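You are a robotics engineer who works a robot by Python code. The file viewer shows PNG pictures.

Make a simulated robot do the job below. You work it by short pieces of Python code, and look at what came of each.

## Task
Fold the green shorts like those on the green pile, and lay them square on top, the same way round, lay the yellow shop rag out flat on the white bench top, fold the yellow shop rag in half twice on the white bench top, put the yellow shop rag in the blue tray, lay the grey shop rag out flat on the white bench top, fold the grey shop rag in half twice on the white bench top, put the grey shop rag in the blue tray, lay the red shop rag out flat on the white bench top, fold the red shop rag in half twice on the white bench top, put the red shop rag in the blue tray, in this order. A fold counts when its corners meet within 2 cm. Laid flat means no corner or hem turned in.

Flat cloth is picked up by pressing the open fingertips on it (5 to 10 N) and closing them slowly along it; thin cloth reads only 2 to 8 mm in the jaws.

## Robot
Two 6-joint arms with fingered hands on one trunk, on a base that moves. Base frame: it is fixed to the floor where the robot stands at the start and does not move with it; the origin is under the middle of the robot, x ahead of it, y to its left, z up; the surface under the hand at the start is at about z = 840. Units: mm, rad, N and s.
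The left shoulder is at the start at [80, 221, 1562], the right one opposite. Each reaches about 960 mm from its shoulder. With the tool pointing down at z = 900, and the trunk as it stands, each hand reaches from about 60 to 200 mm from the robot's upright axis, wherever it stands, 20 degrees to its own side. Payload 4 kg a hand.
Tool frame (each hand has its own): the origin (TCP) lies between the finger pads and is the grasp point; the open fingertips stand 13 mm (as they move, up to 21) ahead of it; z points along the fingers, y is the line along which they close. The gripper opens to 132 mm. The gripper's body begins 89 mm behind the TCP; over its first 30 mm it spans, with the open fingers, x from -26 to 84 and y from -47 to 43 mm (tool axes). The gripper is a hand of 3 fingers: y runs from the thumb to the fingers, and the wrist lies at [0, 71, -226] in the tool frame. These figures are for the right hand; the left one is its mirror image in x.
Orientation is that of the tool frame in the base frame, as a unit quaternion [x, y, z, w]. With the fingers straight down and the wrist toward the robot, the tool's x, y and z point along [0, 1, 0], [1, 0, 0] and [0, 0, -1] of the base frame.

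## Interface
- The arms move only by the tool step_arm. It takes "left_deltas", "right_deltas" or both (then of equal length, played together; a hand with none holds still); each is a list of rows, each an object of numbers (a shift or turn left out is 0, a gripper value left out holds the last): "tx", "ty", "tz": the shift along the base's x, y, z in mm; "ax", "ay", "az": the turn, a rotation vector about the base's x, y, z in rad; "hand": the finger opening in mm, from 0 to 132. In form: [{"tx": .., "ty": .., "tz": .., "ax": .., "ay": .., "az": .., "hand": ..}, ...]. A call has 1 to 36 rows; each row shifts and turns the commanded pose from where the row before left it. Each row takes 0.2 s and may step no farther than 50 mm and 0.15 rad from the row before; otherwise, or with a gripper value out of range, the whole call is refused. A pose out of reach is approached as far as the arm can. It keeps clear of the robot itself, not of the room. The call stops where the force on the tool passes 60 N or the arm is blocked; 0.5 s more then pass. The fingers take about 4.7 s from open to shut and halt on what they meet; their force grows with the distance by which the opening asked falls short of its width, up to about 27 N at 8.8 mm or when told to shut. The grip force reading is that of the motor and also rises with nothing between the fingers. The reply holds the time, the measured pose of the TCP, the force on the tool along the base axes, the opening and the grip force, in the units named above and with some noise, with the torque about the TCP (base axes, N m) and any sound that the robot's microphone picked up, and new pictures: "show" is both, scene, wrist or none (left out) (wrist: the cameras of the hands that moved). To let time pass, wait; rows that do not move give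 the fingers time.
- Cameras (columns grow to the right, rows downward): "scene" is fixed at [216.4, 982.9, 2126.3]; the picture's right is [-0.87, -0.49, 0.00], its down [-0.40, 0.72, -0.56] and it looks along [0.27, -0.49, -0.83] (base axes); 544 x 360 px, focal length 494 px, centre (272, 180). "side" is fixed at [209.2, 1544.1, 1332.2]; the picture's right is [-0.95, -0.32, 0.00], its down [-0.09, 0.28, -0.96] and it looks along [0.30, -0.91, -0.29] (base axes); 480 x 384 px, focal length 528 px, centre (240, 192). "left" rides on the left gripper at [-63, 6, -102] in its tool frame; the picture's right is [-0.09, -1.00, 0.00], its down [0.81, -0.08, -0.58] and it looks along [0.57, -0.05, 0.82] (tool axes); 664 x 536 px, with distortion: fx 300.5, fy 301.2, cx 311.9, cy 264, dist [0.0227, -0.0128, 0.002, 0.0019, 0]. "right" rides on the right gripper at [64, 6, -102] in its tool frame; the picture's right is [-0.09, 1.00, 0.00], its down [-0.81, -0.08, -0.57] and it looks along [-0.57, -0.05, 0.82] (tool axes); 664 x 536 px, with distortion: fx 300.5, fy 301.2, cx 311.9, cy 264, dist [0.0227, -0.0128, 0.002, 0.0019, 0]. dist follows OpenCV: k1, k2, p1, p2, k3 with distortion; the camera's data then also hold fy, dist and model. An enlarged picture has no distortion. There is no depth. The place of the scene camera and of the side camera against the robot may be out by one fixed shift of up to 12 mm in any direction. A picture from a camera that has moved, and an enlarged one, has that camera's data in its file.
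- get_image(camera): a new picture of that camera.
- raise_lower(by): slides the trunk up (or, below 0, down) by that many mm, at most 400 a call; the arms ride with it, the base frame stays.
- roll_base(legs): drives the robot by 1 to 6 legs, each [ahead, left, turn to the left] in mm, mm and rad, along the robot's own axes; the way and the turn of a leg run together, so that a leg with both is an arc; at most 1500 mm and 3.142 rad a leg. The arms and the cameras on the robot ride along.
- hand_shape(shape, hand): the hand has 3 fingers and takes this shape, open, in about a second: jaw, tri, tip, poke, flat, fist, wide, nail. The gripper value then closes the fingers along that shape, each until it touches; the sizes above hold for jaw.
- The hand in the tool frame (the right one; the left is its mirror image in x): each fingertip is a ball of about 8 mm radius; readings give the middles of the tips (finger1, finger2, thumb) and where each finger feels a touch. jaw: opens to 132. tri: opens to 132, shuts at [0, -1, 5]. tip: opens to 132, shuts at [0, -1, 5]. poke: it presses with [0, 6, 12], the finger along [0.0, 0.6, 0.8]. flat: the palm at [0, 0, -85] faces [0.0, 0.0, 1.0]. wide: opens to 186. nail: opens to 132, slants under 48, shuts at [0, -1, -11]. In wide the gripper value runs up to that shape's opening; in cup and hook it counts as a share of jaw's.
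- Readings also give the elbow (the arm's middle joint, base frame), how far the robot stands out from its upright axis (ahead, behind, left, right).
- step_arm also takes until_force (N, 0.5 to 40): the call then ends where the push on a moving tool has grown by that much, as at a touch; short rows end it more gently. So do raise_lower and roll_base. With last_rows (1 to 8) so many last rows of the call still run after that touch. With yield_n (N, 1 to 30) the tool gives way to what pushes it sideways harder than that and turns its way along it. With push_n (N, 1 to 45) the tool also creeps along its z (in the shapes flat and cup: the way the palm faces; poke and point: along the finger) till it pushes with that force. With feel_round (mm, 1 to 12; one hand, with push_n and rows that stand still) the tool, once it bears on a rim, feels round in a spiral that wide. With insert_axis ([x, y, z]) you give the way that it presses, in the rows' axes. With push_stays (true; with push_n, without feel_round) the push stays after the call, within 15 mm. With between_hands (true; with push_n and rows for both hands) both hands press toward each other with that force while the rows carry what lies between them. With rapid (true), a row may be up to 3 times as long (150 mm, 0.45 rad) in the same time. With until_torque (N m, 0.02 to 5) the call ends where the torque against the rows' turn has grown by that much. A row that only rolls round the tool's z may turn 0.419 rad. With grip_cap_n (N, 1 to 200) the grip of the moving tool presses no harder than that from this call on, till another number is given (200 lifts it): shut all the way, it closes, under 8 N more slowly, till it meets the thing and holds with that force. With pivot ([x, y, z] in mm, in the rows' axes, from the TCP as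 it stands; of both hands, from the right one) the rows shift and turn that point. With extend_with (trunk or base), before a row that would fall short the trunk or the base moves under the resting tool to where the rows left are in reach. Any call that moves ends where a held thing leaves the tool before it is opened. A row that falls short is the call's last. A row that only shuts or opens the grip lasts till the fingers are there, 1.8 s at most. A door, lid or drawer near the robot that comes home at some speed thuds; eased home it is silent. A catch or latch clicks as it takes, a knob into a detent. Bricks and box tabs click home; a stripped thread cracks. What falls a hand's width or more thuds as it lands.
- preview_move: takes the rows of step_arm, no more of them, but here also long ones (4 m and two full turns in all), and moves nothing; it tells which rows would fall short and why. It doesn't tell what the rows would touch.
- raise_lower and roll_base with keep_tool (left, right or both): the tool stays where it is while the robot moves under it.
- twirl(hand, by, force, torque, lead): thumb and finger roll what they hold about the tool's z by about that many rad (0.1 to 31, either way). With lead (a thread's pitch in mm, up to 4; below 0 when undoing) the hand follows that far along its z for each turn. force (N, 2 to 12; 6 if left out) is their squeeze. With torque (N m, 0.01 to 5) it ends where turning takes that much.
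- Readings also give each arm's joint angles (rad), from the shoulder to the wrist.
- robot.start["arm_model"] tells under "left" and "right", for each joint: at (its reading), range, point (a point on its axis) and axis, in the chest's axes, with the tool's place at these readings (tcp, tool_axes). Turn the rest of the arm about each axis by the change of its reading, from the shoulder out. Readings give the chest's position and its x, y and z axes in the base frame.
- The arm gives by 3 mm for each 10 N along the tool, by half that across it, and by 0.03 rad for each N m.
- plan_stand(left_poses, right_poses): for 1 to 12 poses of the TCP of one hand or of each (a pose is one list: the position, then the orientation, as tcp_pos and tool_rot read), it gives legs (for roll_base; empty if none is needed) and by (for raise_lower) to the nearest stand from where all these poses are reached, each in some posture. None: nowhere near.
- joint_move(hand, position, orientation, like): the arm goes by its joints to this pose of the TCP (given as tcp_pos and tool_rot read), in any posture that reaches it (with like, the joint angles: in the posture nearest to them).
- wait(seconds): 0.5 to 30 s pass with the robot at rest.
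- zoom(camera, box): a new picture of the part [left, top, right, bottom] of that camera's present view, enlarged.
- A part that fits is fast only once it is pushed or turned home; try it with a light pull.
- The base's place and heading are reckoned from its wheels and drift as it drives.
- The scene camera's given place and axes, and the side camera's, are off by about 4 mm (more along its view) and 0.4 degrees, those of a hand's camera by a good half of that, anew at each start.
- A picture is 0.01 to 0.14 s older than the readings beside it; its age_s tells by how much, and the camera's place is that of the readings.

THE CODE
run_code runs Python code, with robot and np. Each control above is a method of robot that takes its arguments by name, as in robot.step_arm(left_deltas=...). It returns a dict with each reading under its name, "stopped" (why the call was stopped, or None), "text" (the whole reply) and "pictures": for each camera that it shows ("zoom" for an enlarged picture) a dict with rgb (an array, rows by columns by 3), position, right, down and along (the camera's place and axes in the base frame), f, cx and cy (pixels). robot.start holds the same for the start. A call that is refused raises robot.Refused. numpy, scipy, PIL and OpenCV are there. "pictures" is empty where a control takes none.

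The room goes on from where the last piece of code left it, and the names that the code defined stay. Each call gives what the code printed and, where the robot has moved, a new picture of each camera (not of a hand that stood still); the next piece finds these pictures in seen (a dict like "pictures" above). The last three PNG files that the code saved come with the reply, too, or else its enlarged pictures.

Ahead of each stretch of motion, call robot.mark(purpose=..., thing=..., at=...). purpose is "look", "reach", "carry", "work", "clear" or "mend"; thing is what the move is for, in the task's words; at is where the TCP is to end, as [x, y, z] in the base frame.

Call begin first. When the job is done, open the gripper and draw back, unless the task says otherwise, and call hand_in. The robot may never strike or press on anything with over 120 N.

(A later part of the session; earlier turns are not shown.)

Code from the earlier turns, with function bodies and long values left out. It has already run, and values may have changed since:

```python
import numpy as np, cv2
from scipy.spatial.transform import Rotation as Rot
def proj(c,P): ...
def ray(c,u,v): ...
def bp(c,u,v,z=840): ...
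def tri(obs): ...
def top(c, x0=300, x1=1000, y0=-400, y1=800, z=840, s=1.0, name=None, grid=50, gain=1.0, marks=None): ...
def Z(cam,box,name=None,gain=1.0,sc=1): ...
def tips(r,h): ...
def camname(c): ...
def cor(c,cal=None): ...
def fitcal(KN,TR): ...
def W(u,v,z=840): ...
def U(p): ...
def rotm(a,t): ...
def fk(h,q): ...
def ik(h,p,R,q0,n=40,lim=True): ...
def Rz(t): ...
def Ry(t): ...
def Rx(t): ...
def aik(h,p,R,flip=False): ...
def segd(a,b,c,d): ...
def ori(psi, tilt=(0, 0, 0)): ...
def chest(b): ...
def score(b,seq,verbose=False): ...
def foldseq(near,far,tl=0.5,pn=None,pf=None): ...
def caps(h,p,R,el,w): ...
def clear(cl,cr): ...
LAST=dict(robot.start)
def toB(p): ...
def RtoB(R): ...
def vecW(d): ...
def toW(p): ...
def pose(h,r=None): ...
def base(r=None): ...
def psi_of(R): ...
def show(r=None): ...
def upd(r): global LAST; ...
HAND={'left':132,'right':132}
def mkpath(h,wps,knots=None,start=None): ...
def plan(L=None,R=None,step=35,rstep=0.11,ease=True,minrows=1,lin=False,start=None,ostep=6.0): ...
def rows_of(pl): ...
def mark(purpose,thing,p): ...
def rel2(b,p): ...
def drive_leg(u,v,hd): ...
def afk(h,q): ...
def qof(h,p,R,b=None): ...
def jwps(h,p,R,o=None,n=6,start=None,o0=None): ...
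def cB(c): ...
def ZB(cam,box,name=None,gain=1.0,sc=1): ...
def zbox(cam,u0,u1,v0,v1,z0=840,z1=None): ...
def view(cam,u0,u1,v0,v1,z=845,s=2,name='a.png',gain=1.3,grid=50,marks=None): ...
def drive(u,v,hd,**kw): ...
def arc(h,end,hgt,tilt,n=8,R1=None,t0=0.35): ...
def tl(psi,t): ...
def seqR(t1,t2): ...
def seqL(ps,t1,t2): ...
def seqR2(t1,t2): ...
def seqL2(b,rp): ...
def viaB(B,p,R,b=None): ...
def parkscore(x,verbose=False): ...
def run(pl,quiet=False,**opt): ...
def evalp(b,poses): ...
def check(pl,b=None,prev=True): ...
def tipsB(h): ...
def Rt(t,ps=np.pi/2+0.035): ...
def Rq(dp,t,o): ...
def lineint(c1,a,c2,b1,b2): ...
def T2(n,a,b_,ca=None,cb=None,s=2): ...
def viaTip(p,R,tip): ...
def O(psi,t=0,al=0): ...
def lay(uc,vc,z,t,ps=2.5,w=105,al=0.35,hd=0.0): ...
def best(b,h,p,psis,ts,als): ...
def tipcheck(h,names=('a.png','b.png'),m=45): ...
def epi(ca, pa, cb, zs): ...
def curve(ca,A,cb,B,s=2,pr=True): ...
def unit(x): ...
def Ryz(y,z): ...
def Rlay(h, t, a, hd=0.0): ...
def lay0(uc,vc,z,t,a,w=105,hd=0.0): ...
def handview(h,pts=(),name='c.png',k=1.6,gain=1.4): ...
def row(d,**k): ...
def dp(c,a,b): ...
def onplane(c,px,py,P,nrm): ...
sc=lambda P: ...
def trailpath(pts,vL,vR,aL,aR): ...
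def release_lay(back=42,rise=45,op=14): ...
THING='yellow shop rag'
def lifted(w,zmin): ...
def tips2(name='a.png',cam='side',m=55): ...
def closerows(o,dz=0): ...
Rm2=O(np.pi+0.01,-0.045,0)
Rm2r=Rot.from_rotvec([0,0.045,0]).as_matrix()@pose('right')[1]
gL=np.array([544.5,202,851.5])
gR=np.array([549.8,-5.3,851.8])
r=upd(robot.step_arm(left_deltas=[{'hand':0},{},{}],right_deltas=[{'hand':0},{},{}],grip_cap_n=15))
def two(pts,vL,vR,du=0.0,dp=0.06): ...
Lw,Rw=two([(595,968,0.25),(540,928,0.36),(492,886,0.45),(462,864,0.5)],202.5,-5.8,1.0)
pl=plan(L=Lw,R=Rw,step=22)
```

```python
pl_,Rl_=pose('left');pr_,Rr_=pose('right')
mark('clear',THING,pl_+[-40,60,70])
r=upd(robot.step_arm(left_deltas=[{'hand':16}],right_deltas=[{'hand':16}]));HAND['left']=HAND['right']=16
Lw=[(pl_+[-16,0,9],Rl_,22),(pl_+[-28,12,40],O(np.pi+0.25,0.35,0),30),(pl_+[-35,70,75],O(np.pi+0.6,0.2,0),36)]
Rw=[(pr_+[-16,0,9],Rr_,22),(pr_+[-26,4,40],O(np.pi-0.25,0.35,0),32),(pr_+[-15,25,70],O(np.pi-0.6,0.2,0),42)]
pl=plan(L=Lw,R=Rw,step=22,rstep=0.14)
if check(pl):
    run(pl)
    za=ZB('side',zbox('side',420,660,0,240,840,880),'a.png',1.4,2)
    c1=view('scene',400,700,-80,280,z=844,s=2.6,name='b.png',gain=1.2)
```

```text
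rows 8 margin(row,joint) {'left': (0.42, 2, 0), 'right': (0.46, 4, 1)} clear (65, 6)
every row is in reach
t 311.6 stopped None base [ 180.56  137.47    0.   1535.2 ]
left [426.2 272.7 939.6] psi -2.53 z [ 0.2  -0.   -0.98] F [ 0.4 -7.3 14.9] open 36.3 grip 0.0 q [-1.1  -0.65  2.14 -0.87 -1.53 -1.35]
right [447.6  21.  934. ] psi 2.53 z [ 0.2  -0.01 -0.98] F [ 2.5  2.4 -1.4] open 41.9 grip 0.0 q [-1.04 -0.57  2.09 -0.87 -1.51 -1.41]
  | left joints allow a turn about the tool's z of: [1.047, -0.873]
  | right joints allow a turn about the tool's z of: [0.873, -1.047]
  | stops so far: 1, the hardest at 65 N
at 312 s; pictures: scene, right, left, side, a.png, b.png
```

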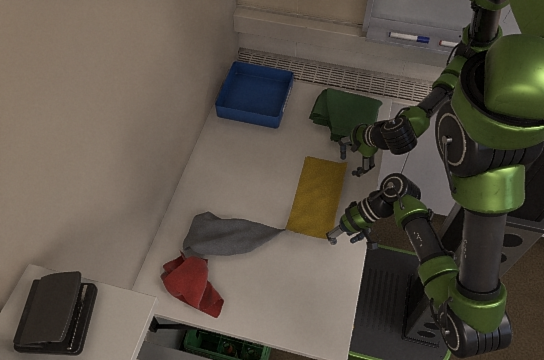

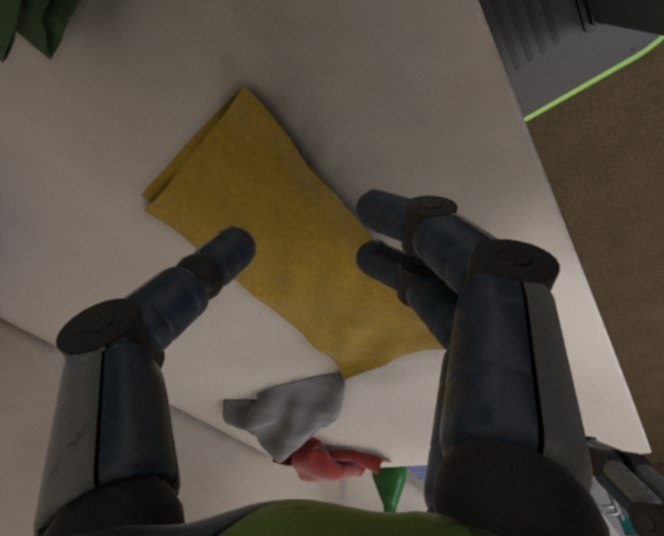

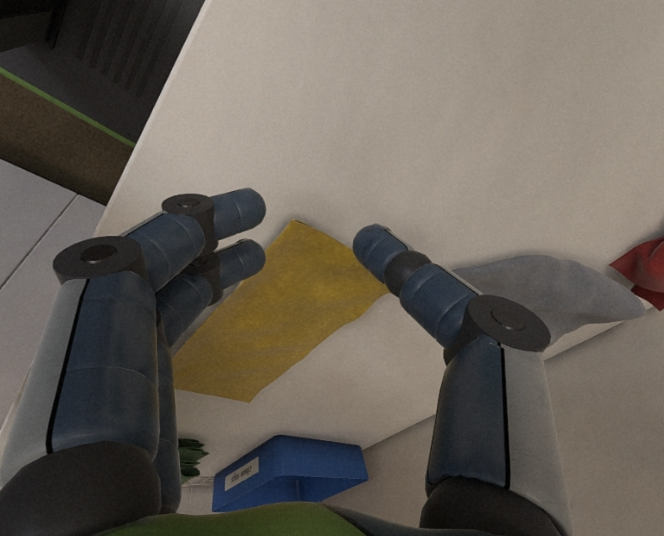

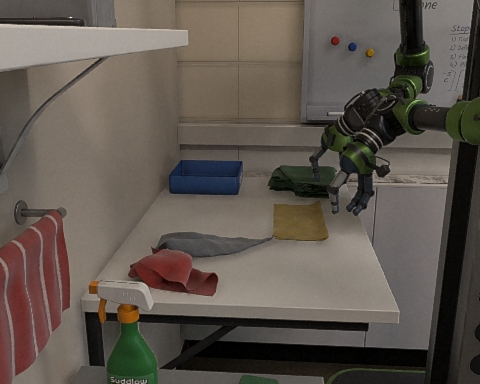

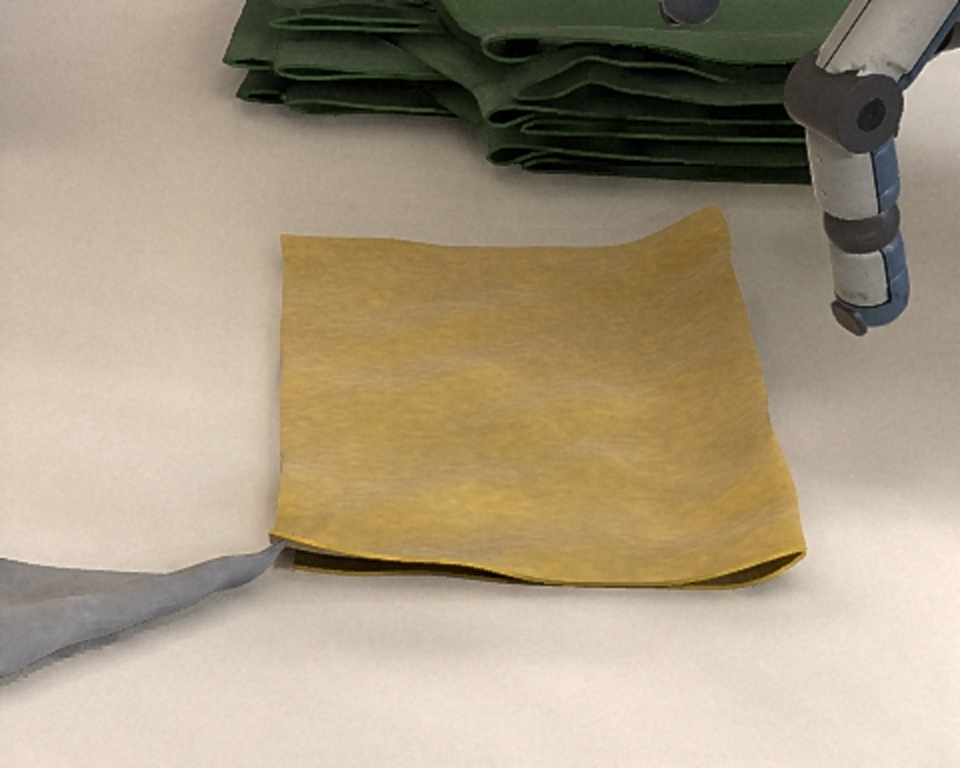

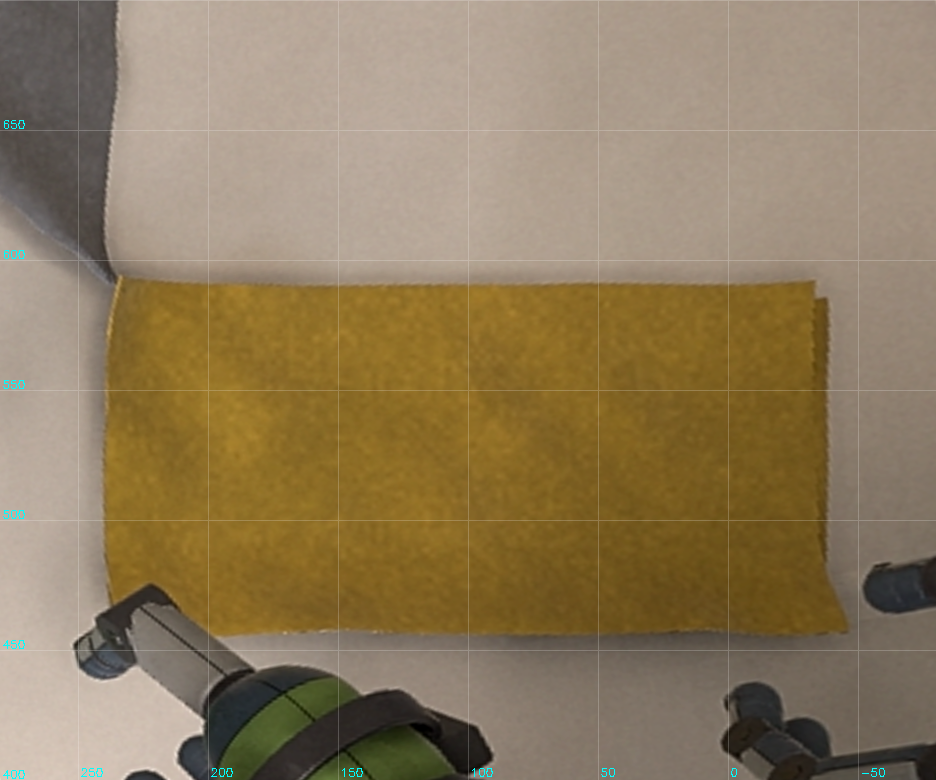

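```python
R2=Rot.from_rotvec([0.035,0,0]).as_matrix()@O(np.pi/2);g2=np.array([523,102,853.3])
mark('reach',THING,g2)
F0=np.array(LAST['right_wrist_force'])
Rw=[(np.array([490,70,915.]),O(2.0,0.1,0),44),(g2+[0,0,25],R2,44),(g2+[0,0,8],R2,44)]
Lw=[(np.array([440,320,950.]),O(-2.1,0.25,0),36),(np.array([465,365,960.]),O(-1.6,0.3,0),36),(np.array([480,385,965.]),O(-1.3,0.35,0),36)]
pl=plan(L=Lw,R=Rw,step=25,rstep=0.14)
if check(pl):
    run(pl);F0=np.array(LAST['right_wrist_force'])
    pl=plan(R=[(g2,R2,None)],step=5,start={'right':(g2+[0,0,8],R2)});run(pl)
    print(np.array(LAST['right_wrist_force'])-F0,np.array(tipsB('right')).round(1))
    cr=handview('right',[(591,239.5,850),(591,-33,846),(586,-38.5,842)],'c.png')
```

```text
rows 12 margin(row,joint) {'left': (0.34, 12, 4), 'right': (0.05, 9, 4)} clear (47, 4)
every row is in reach
t 315.0 stopped None base [ 181.44  138.08    0.   1535.2 ]
left [481.4 385.7 964.9] psi -1.32 z [ 0.34  0.01 -0.94] F [ 0.2 -5.8 12.2] open 36.6 grip 0.2 q [-0.26 -0.59  2.22 -0.68 -1.67 -0.98]
right [523.2 101.4 861.8] psi 1.57 z [ 0.    0.03 -1.  ] F [ 1.   2.1 -1.3] open 43.7 grip 0.0 q [-0.76 -0.04  1.52 -0.5  -1.93 -0.88]
  | left joints allow a turn about the tool's z of: [1.396, -0.873]
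  | right joints allow a turn about the tool's z of: [0.175, -2.094]
  | stops so far: 1, the hardest at 65 N
t 315.7 stopped None base [ 180.83  138.13    0.   1535.3 ]
left [481.  385.7 965. ] psi -1.32 z [ 0.34  0.   -0.94] F [-0.3 -6.1 11.9] open 36.6 grip 0.1 q [-0.26 -0.59  2.22 -0.68 -1.67 -0.98]
right [522.6 100.9 855.5] psi 1.57 z [ 0.01  0.03 -1.  ] F [1.1 2.2 3.9] open 43.7 grip 0.1 q [-0.76 -0.04  1.5  -0.5  -1.91 -0.87]
  | right joints allow a turn about the tool's z of: [0.175, -2.094]
  | stops so far: 1, the hardest at 65 N
[0.1 0.1 5.2] [[510.9 131.5 851.1]
 [533.5 131.1 852.2]
 [523.   70.7 850.1]]
at 316 s; pictures: scene, right, left, side, c.png
```

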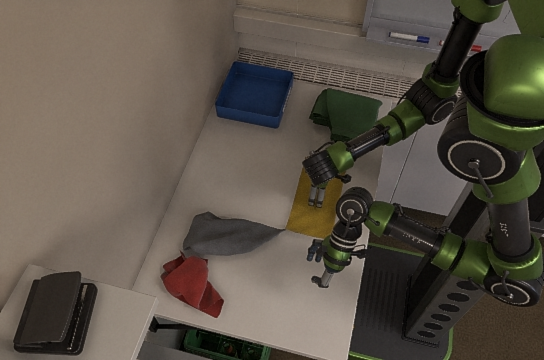

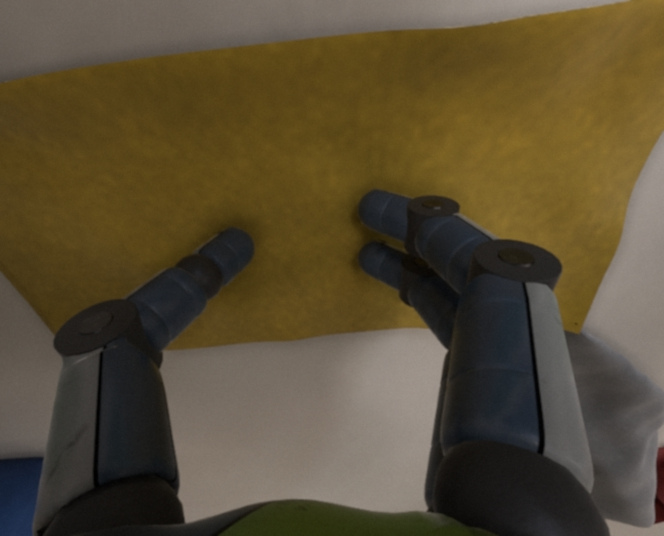

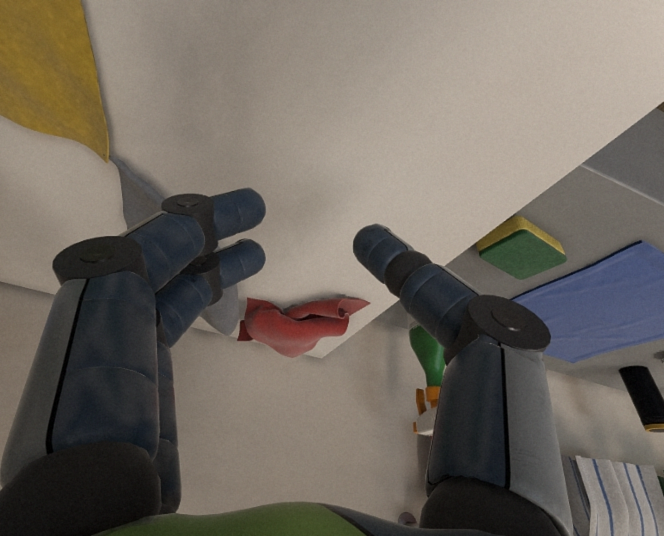

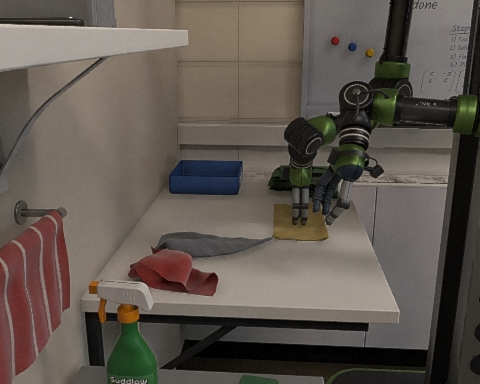

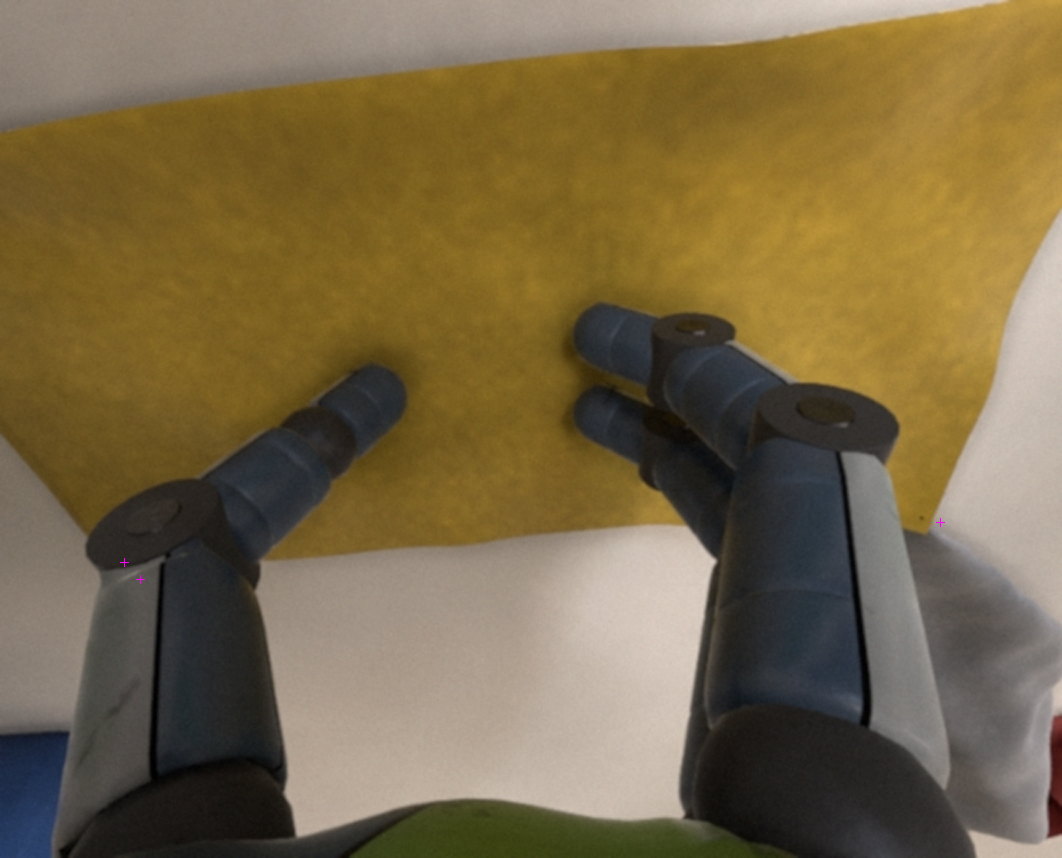

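```python
r=upd(robot.step_arm(right_deltas=[{'tz':-1.0},{'hand':0},{},{}],grip_cap_n=10));HAND['right']=0;show();g2=g2+[0,0,-1]
print(r['right_fingertips'])
za=ZB('side',zbox('side',420,660,0,240,840,880),'a.png',1.4,2)
c1=view('scene',400,700,-80,280,z=844,s=2.6,name='b.png',gain=1.2)
cr=handview('right',[],'c.png')
```

```text
t 318.6 stopped None base [ 181.08  138.27    0.   1535.1 ]
left [481.2 385.8 965.1] psi -1.32 z [ 0.34  0.   -0.94] F [ 0.1 -6.1 12. ] open 36.6 grip 0.0 q [-0.26 -0.59  2.22 -0.68 -1.67 -0.98]
right [523.  101.7 853.8] psi 1.57 z [ 0.01  0.03 -1.  ] F [1.2 2.1 2.2] open 4.1 grip 10.3 q [-0.76 -0.04  1.49 -0.5  -1.91 -0.87]
  | right joints allow a turn about the tool's z of: [0.175, -2.094]
  | stops so far: 1, the hardest at 65 N
[[11.7, 1.1, 4.0], [-11.4, 0.8, 3.9], [0.5, -13.2, 2.0]]
at 319 s; pictures: scene, right, side, a.png, b.png, c.png
```

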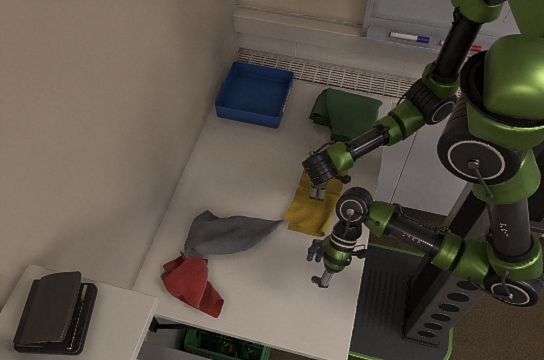

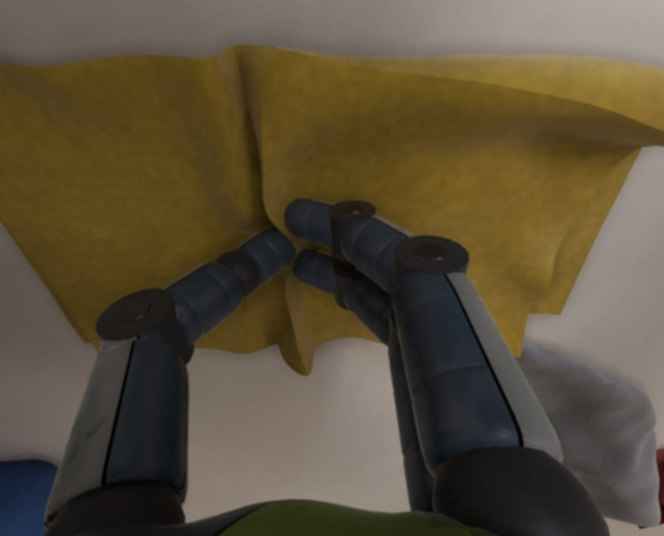

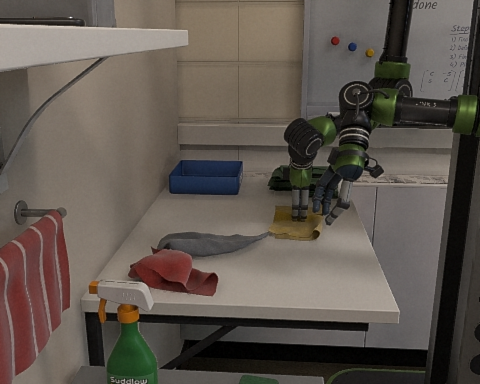

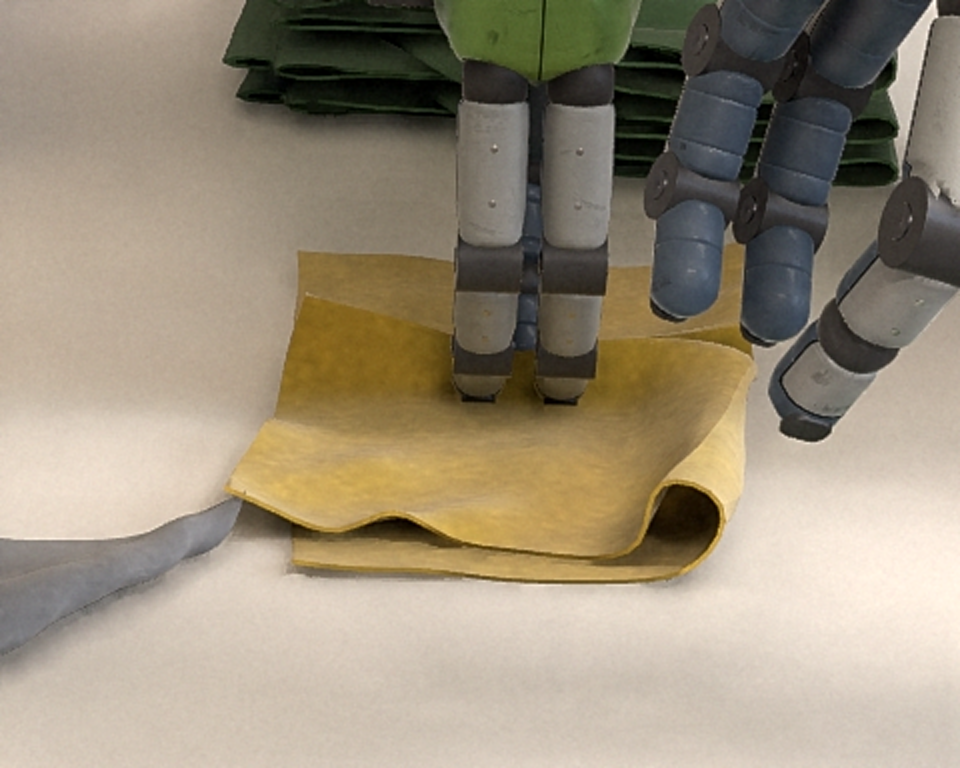

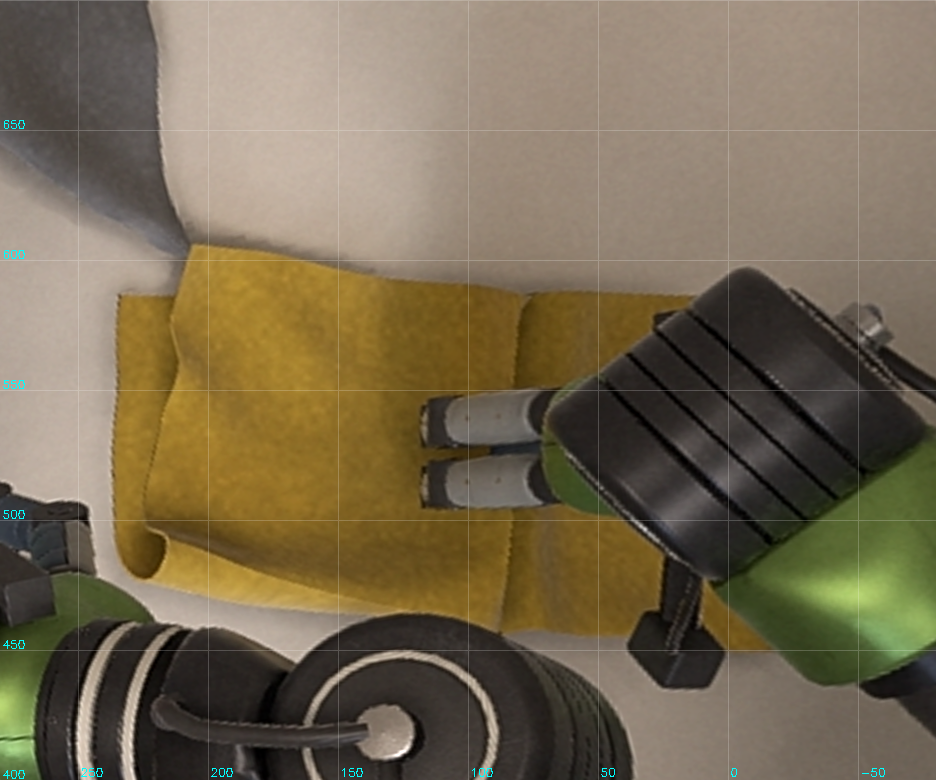

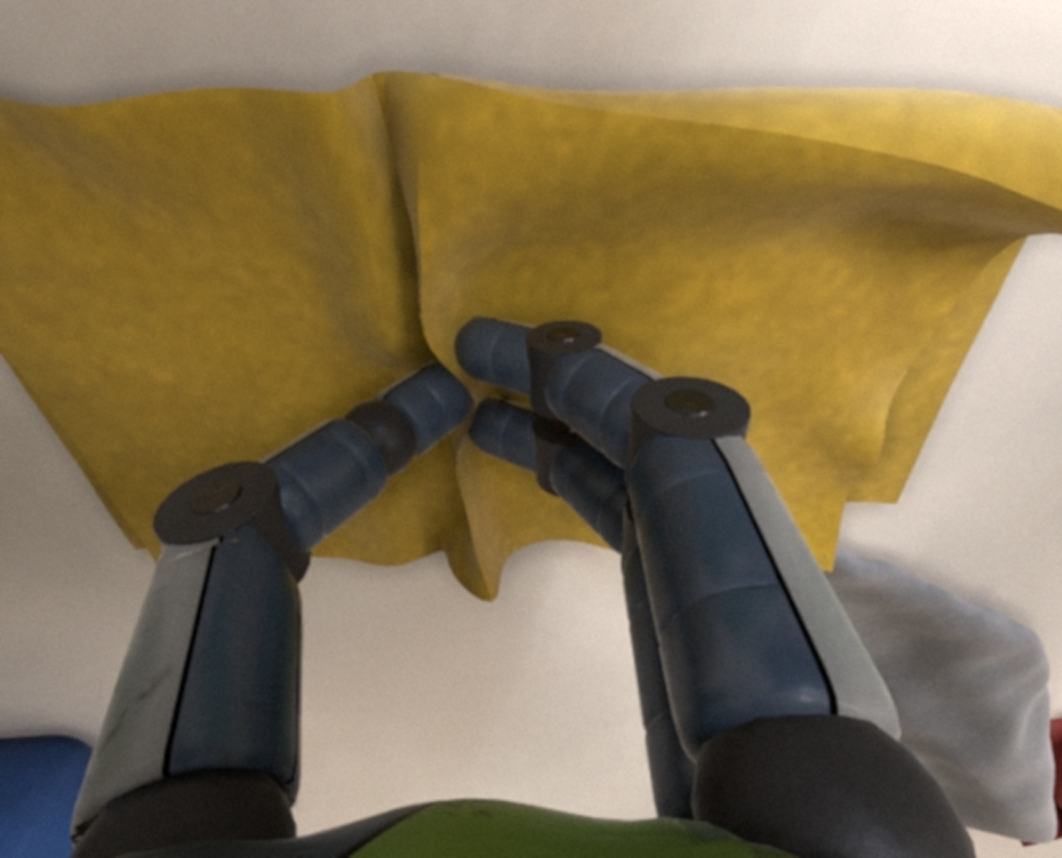

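```python
show()
print(tipsB('right'))
import inspect
ZB('scene',zbox('scene',430,720,-70,300,840,880),'a_scene.png')
ZB('side',zbox('side',430,720,-70,300,840,900),'a_side.png')
handview('right',[], 'a_right.png')
```

```text
t 318.6 stopped None base [ 181.08  138.27    0.   1535.1 ]
left [481.2 385.8 965.1] psi -1.32 z [ 0.34  0.   -0.94] F [ 0.1 -6.1 12. ] open 36.6 grip 0.0 q [-0.26 -0.59  2.22 -0.68 -1.67 -0.98]
right [523.  101.7 853.8] psi 1.57 z [ 0.01  0.03 -1.  ] F [1.2 2.1 2.2] open 4.1 grip 10.3 q [-0.76 -0.04  1.49 -0.5  -1.91 -0.87]
  | right joints allow a turn about the tool's z of: [0.175, -2.094]
  | stops so far: 1, the hardest at 65 N
[[511.27847379 102.95766167 849.76631664]
 [534.37774216 102.6727832  849.99576173]
 [522.48021455  88.61056256 851.38240787]]
at 319 s; pictures: a_scene.png, a_side.png, a_right.png
```

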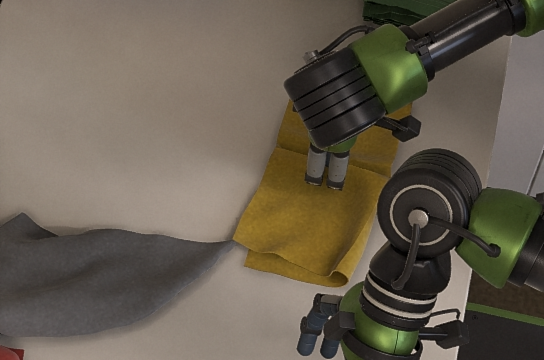

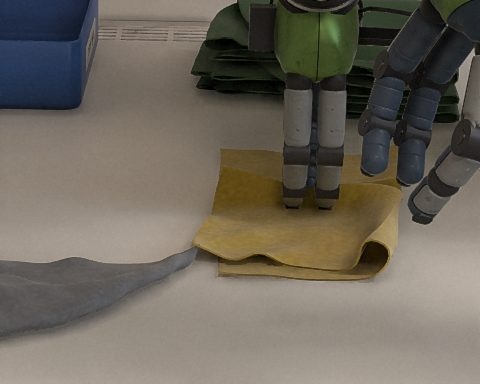

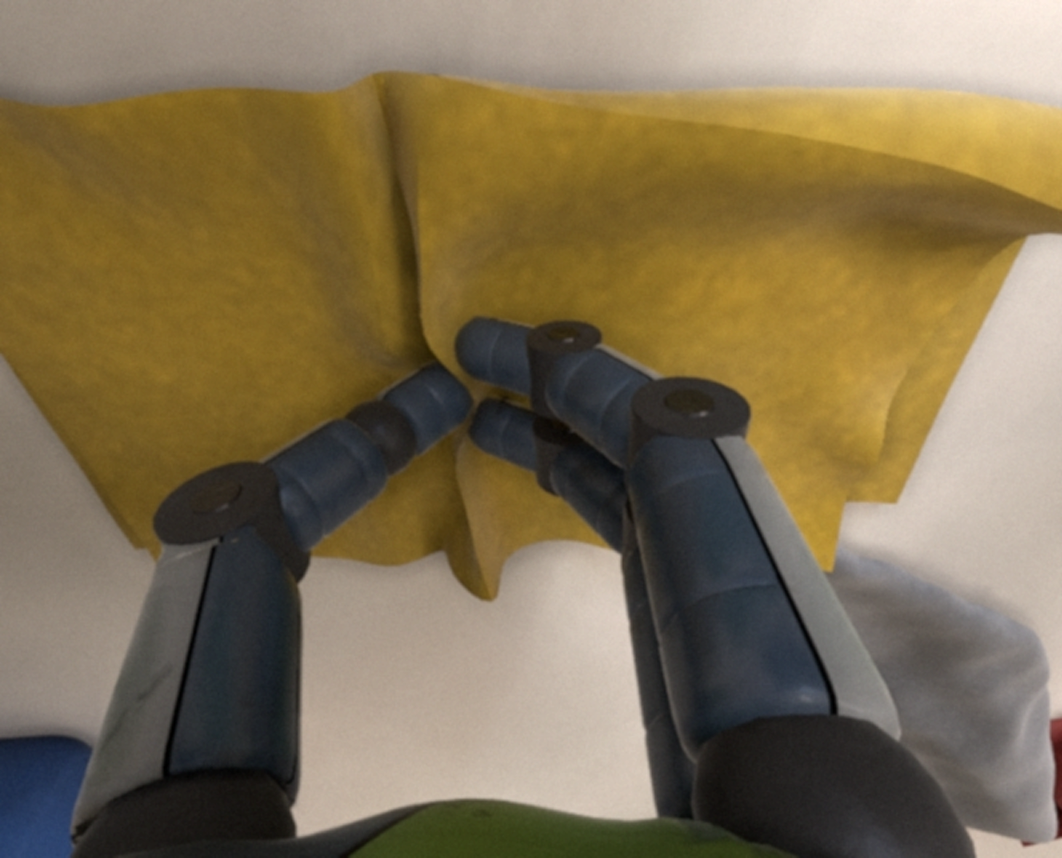

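```python
ZB('right',[230,290,400,420],'a.png',1.5,2)
view('scene',430,660,-70,270,843,3,'b.png')
ZB('side',zbox('side',440,640,-50,130,840,880),'c.png',1.5,2)
```

```text
at 319 s; pictures: a.png, b.png, c.png
```

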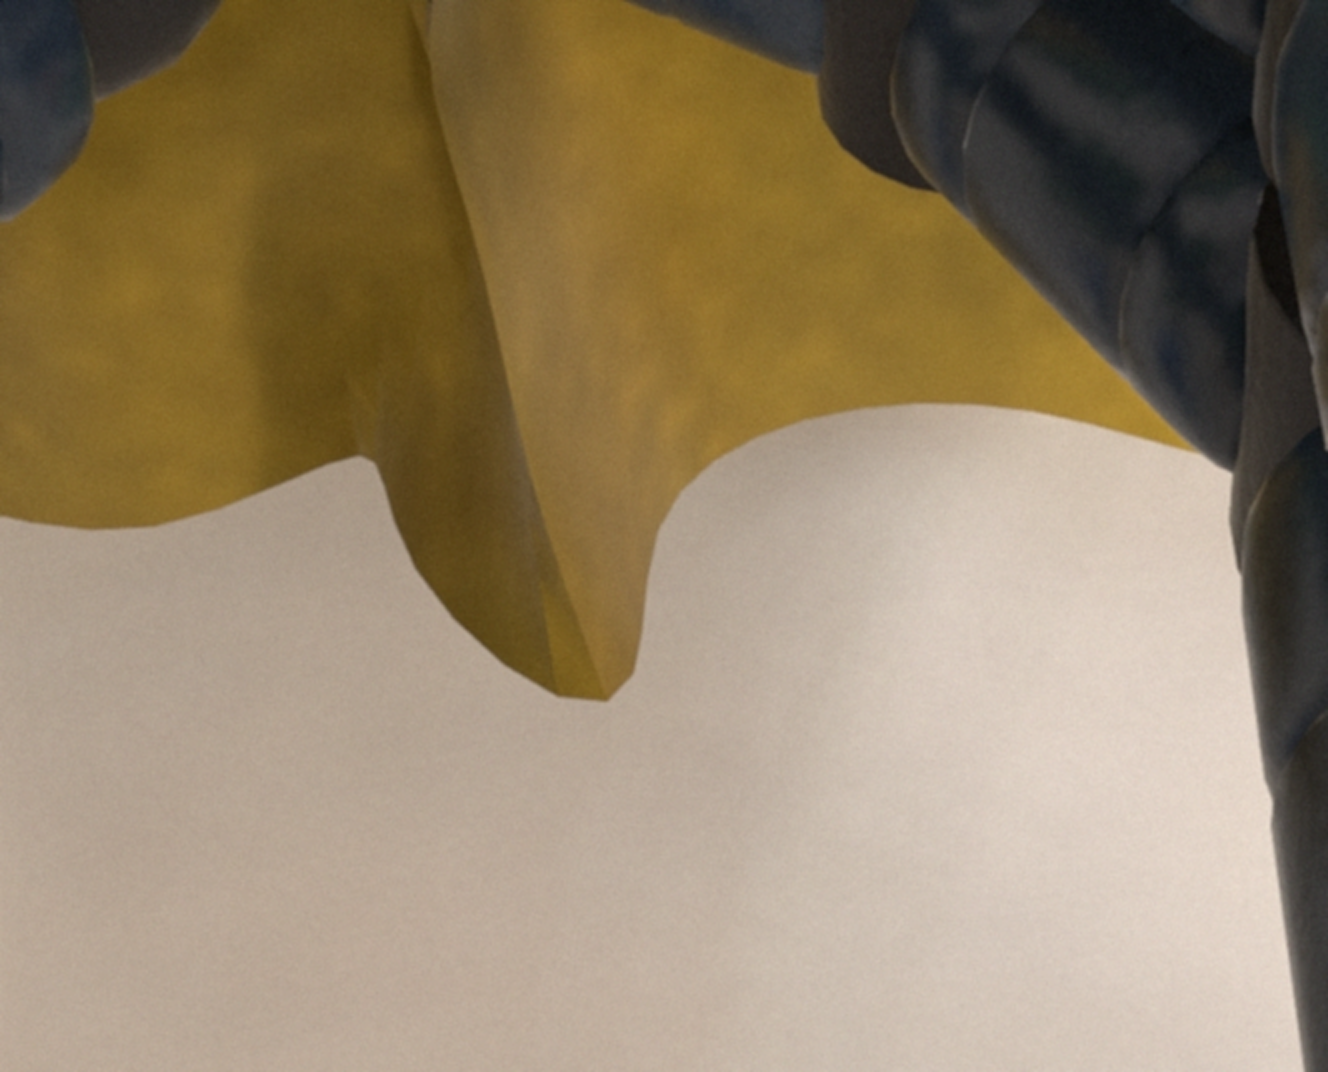

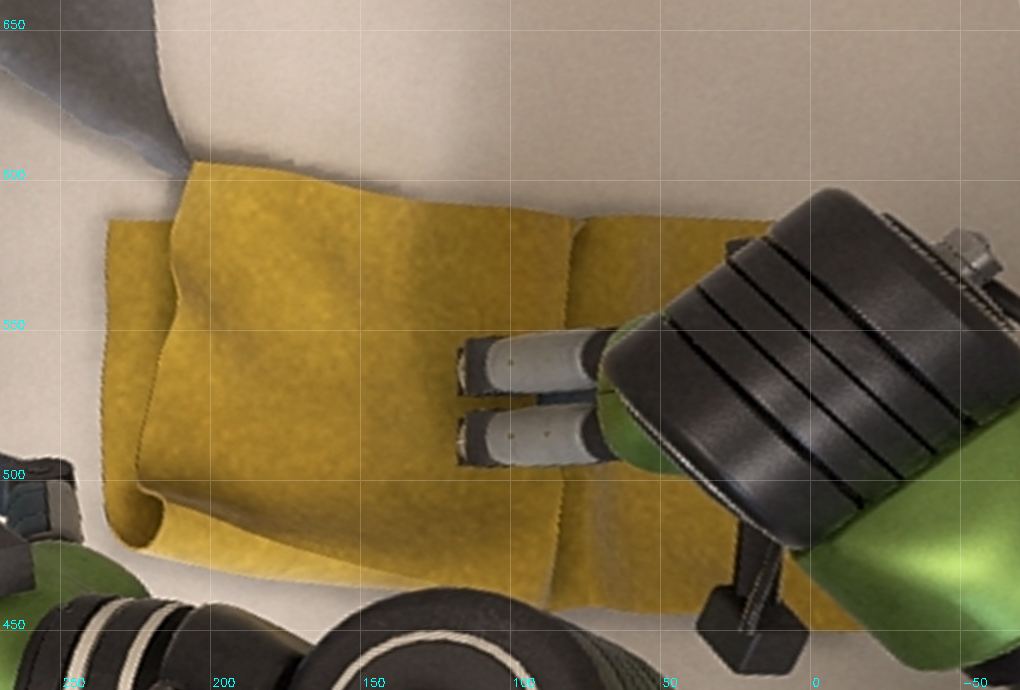

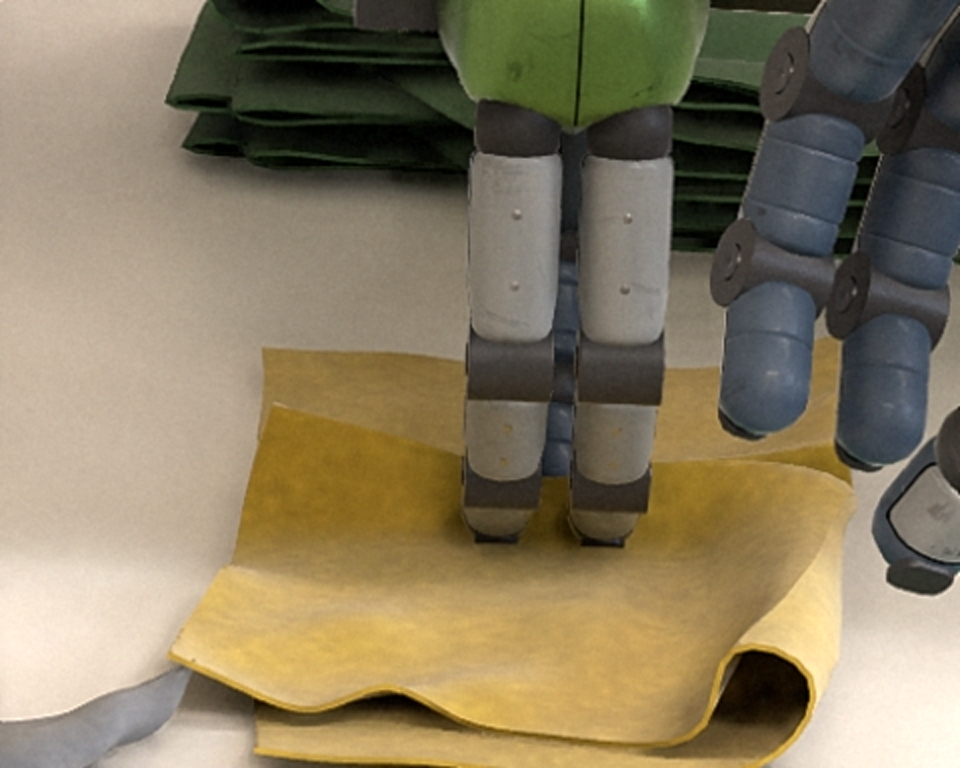

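```python
cs=ZB('side',zbox('side',440,620,-60,40,840,860),'a.png',1.5,2)
print(type(cs), cs.keys() if hasattr(cs,'keys') else None)
cr=ZB('right',[0,150,200,400],'b.png',1.5,2)
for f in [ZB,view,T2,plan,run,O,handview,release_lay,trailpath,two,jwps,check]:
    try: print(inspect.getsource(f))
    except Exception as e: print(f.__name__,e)
```

```text
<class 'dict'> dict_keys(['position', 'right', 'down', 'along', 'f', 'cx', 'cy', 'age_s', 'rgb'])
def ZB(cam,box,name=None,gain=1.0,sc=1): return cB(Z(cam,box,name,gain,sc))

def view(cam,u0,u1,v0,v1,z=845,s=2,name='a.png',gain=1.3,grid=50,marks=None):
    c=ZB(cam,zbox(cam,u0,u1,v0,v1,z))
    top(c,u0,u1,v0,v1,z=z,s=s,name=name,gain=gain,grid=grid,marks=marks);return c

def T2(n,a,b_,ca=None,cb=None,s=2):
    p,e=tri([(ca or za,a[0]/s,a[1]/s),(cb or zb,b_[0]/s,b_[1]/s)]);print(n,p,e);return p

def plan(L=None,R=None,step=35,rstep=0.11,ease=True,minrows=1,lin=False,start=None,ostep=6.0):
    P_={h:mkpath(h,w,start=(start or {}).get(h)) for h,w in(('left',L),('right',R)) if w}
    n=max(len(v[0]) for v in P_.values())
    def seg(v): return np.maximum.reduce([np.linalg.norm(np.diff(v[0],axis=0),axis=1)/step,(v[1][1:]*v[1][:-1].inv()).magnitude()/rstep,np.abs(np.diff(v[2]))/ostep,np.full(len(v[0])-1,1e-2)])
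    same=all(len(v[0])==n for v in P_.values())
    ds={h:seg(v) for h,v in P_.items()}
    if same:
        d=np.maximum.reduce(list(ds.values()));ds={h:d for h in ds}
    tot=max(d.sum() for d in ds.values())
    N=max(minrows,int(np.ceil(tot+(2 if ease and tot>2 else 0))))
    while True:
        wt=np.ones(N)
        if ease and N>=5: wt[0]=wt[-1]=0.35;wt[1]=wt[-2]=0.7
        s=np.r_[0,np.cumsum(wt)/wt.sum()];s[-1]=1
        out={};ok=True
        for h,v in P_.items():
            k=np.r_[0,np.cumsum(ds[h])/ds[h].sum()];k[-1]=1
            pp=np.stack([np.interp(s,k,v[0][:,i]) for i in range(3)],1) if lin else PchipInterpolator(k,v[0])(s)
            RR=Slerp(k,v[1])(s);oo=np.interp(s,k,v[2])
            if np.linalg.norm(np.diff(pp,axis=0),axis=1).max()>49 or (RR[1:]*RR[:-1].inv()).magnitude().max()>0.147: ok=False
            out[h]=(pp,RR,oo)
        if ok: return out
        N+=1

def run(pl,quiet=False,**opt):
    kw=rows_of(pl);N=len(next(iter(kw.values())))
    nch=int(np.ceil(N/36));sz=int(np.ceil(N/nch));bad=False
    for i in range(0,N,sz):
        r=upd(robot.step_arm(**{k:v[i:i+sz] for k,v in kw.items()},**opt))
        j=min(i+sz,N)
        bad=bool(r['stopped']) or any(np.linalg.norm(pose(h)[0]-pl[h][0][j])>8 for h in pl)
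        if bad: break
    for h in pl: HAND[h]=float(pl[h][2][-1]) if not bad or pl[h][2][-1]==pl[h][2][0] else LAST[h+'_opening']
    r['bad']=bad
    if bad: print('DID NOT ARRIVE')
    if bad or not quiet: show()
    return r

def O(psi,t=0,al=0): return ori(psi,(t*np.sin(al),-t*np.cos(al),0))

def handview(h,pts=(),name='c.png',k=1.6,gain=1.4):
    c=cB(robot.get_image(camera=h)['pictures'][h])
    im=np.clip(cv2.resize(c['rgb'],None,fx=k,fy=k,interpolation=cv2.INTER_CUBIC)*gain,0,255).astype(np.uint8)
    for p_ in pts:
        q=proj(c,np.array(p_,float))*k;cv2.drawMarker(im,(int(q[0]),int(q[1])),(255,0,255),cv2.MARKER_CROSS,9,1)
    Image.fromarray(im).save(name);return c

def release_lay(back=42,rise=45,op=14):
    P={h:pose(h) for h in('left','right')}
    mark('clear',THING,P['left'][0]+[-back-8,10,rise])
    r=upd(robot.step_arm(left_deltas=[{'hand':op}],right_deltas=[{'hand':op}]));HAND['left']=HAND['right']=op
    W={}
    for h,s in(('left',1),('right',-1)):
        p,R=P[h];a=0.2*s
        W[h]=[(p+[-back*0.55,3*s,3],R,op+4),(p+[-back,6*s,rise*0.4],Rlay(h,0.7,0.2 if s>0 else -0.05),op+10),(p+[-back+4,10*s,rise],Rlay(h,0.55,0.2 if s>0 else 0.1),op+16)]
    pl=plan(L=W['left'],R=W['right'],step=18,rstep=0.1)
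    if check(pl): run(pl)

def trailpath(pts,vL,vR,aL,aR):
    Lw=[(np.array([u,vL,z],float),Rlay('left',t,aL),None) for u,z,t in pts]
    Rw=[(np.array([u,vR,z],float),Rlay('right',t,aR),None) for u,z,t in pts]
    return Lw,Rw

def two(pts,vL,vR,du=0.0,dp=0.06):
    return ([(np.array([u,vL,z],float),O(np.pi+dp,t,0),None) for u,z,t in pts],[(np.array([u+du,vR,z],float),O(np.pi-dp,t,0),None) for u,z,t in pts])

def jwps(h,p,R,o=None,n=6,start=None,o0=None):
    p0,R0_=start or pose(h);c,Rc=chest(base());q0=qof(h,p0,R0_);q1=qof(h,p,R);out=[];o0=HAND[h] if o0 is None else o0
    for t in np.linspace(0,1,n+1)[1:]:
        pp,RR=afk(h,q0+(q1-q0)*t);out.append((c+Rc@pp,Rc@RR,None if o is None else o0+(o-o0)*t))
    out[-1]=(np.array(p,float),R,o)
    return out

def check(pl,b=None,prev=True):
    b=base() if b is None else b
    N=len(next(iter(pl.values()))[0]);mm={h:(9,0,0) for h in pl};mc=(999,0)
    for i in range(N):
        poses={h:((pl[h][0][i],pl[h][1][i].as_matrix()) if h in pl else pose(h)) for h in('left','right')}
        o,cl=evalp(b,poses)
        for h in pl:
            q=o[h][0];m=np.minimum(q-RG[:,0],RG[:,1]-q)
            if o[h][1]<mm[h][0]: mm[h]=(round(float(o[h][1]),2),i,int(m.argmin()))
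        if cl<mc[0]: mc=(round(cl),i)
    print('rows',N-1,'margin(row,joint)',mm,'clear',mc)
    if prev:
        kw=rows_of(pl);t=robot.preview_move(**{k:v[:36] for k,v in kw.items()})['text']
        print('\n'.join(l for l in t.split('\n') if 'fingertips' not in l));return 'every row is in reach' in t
at 319 s; pictures: a.png, b.png
```

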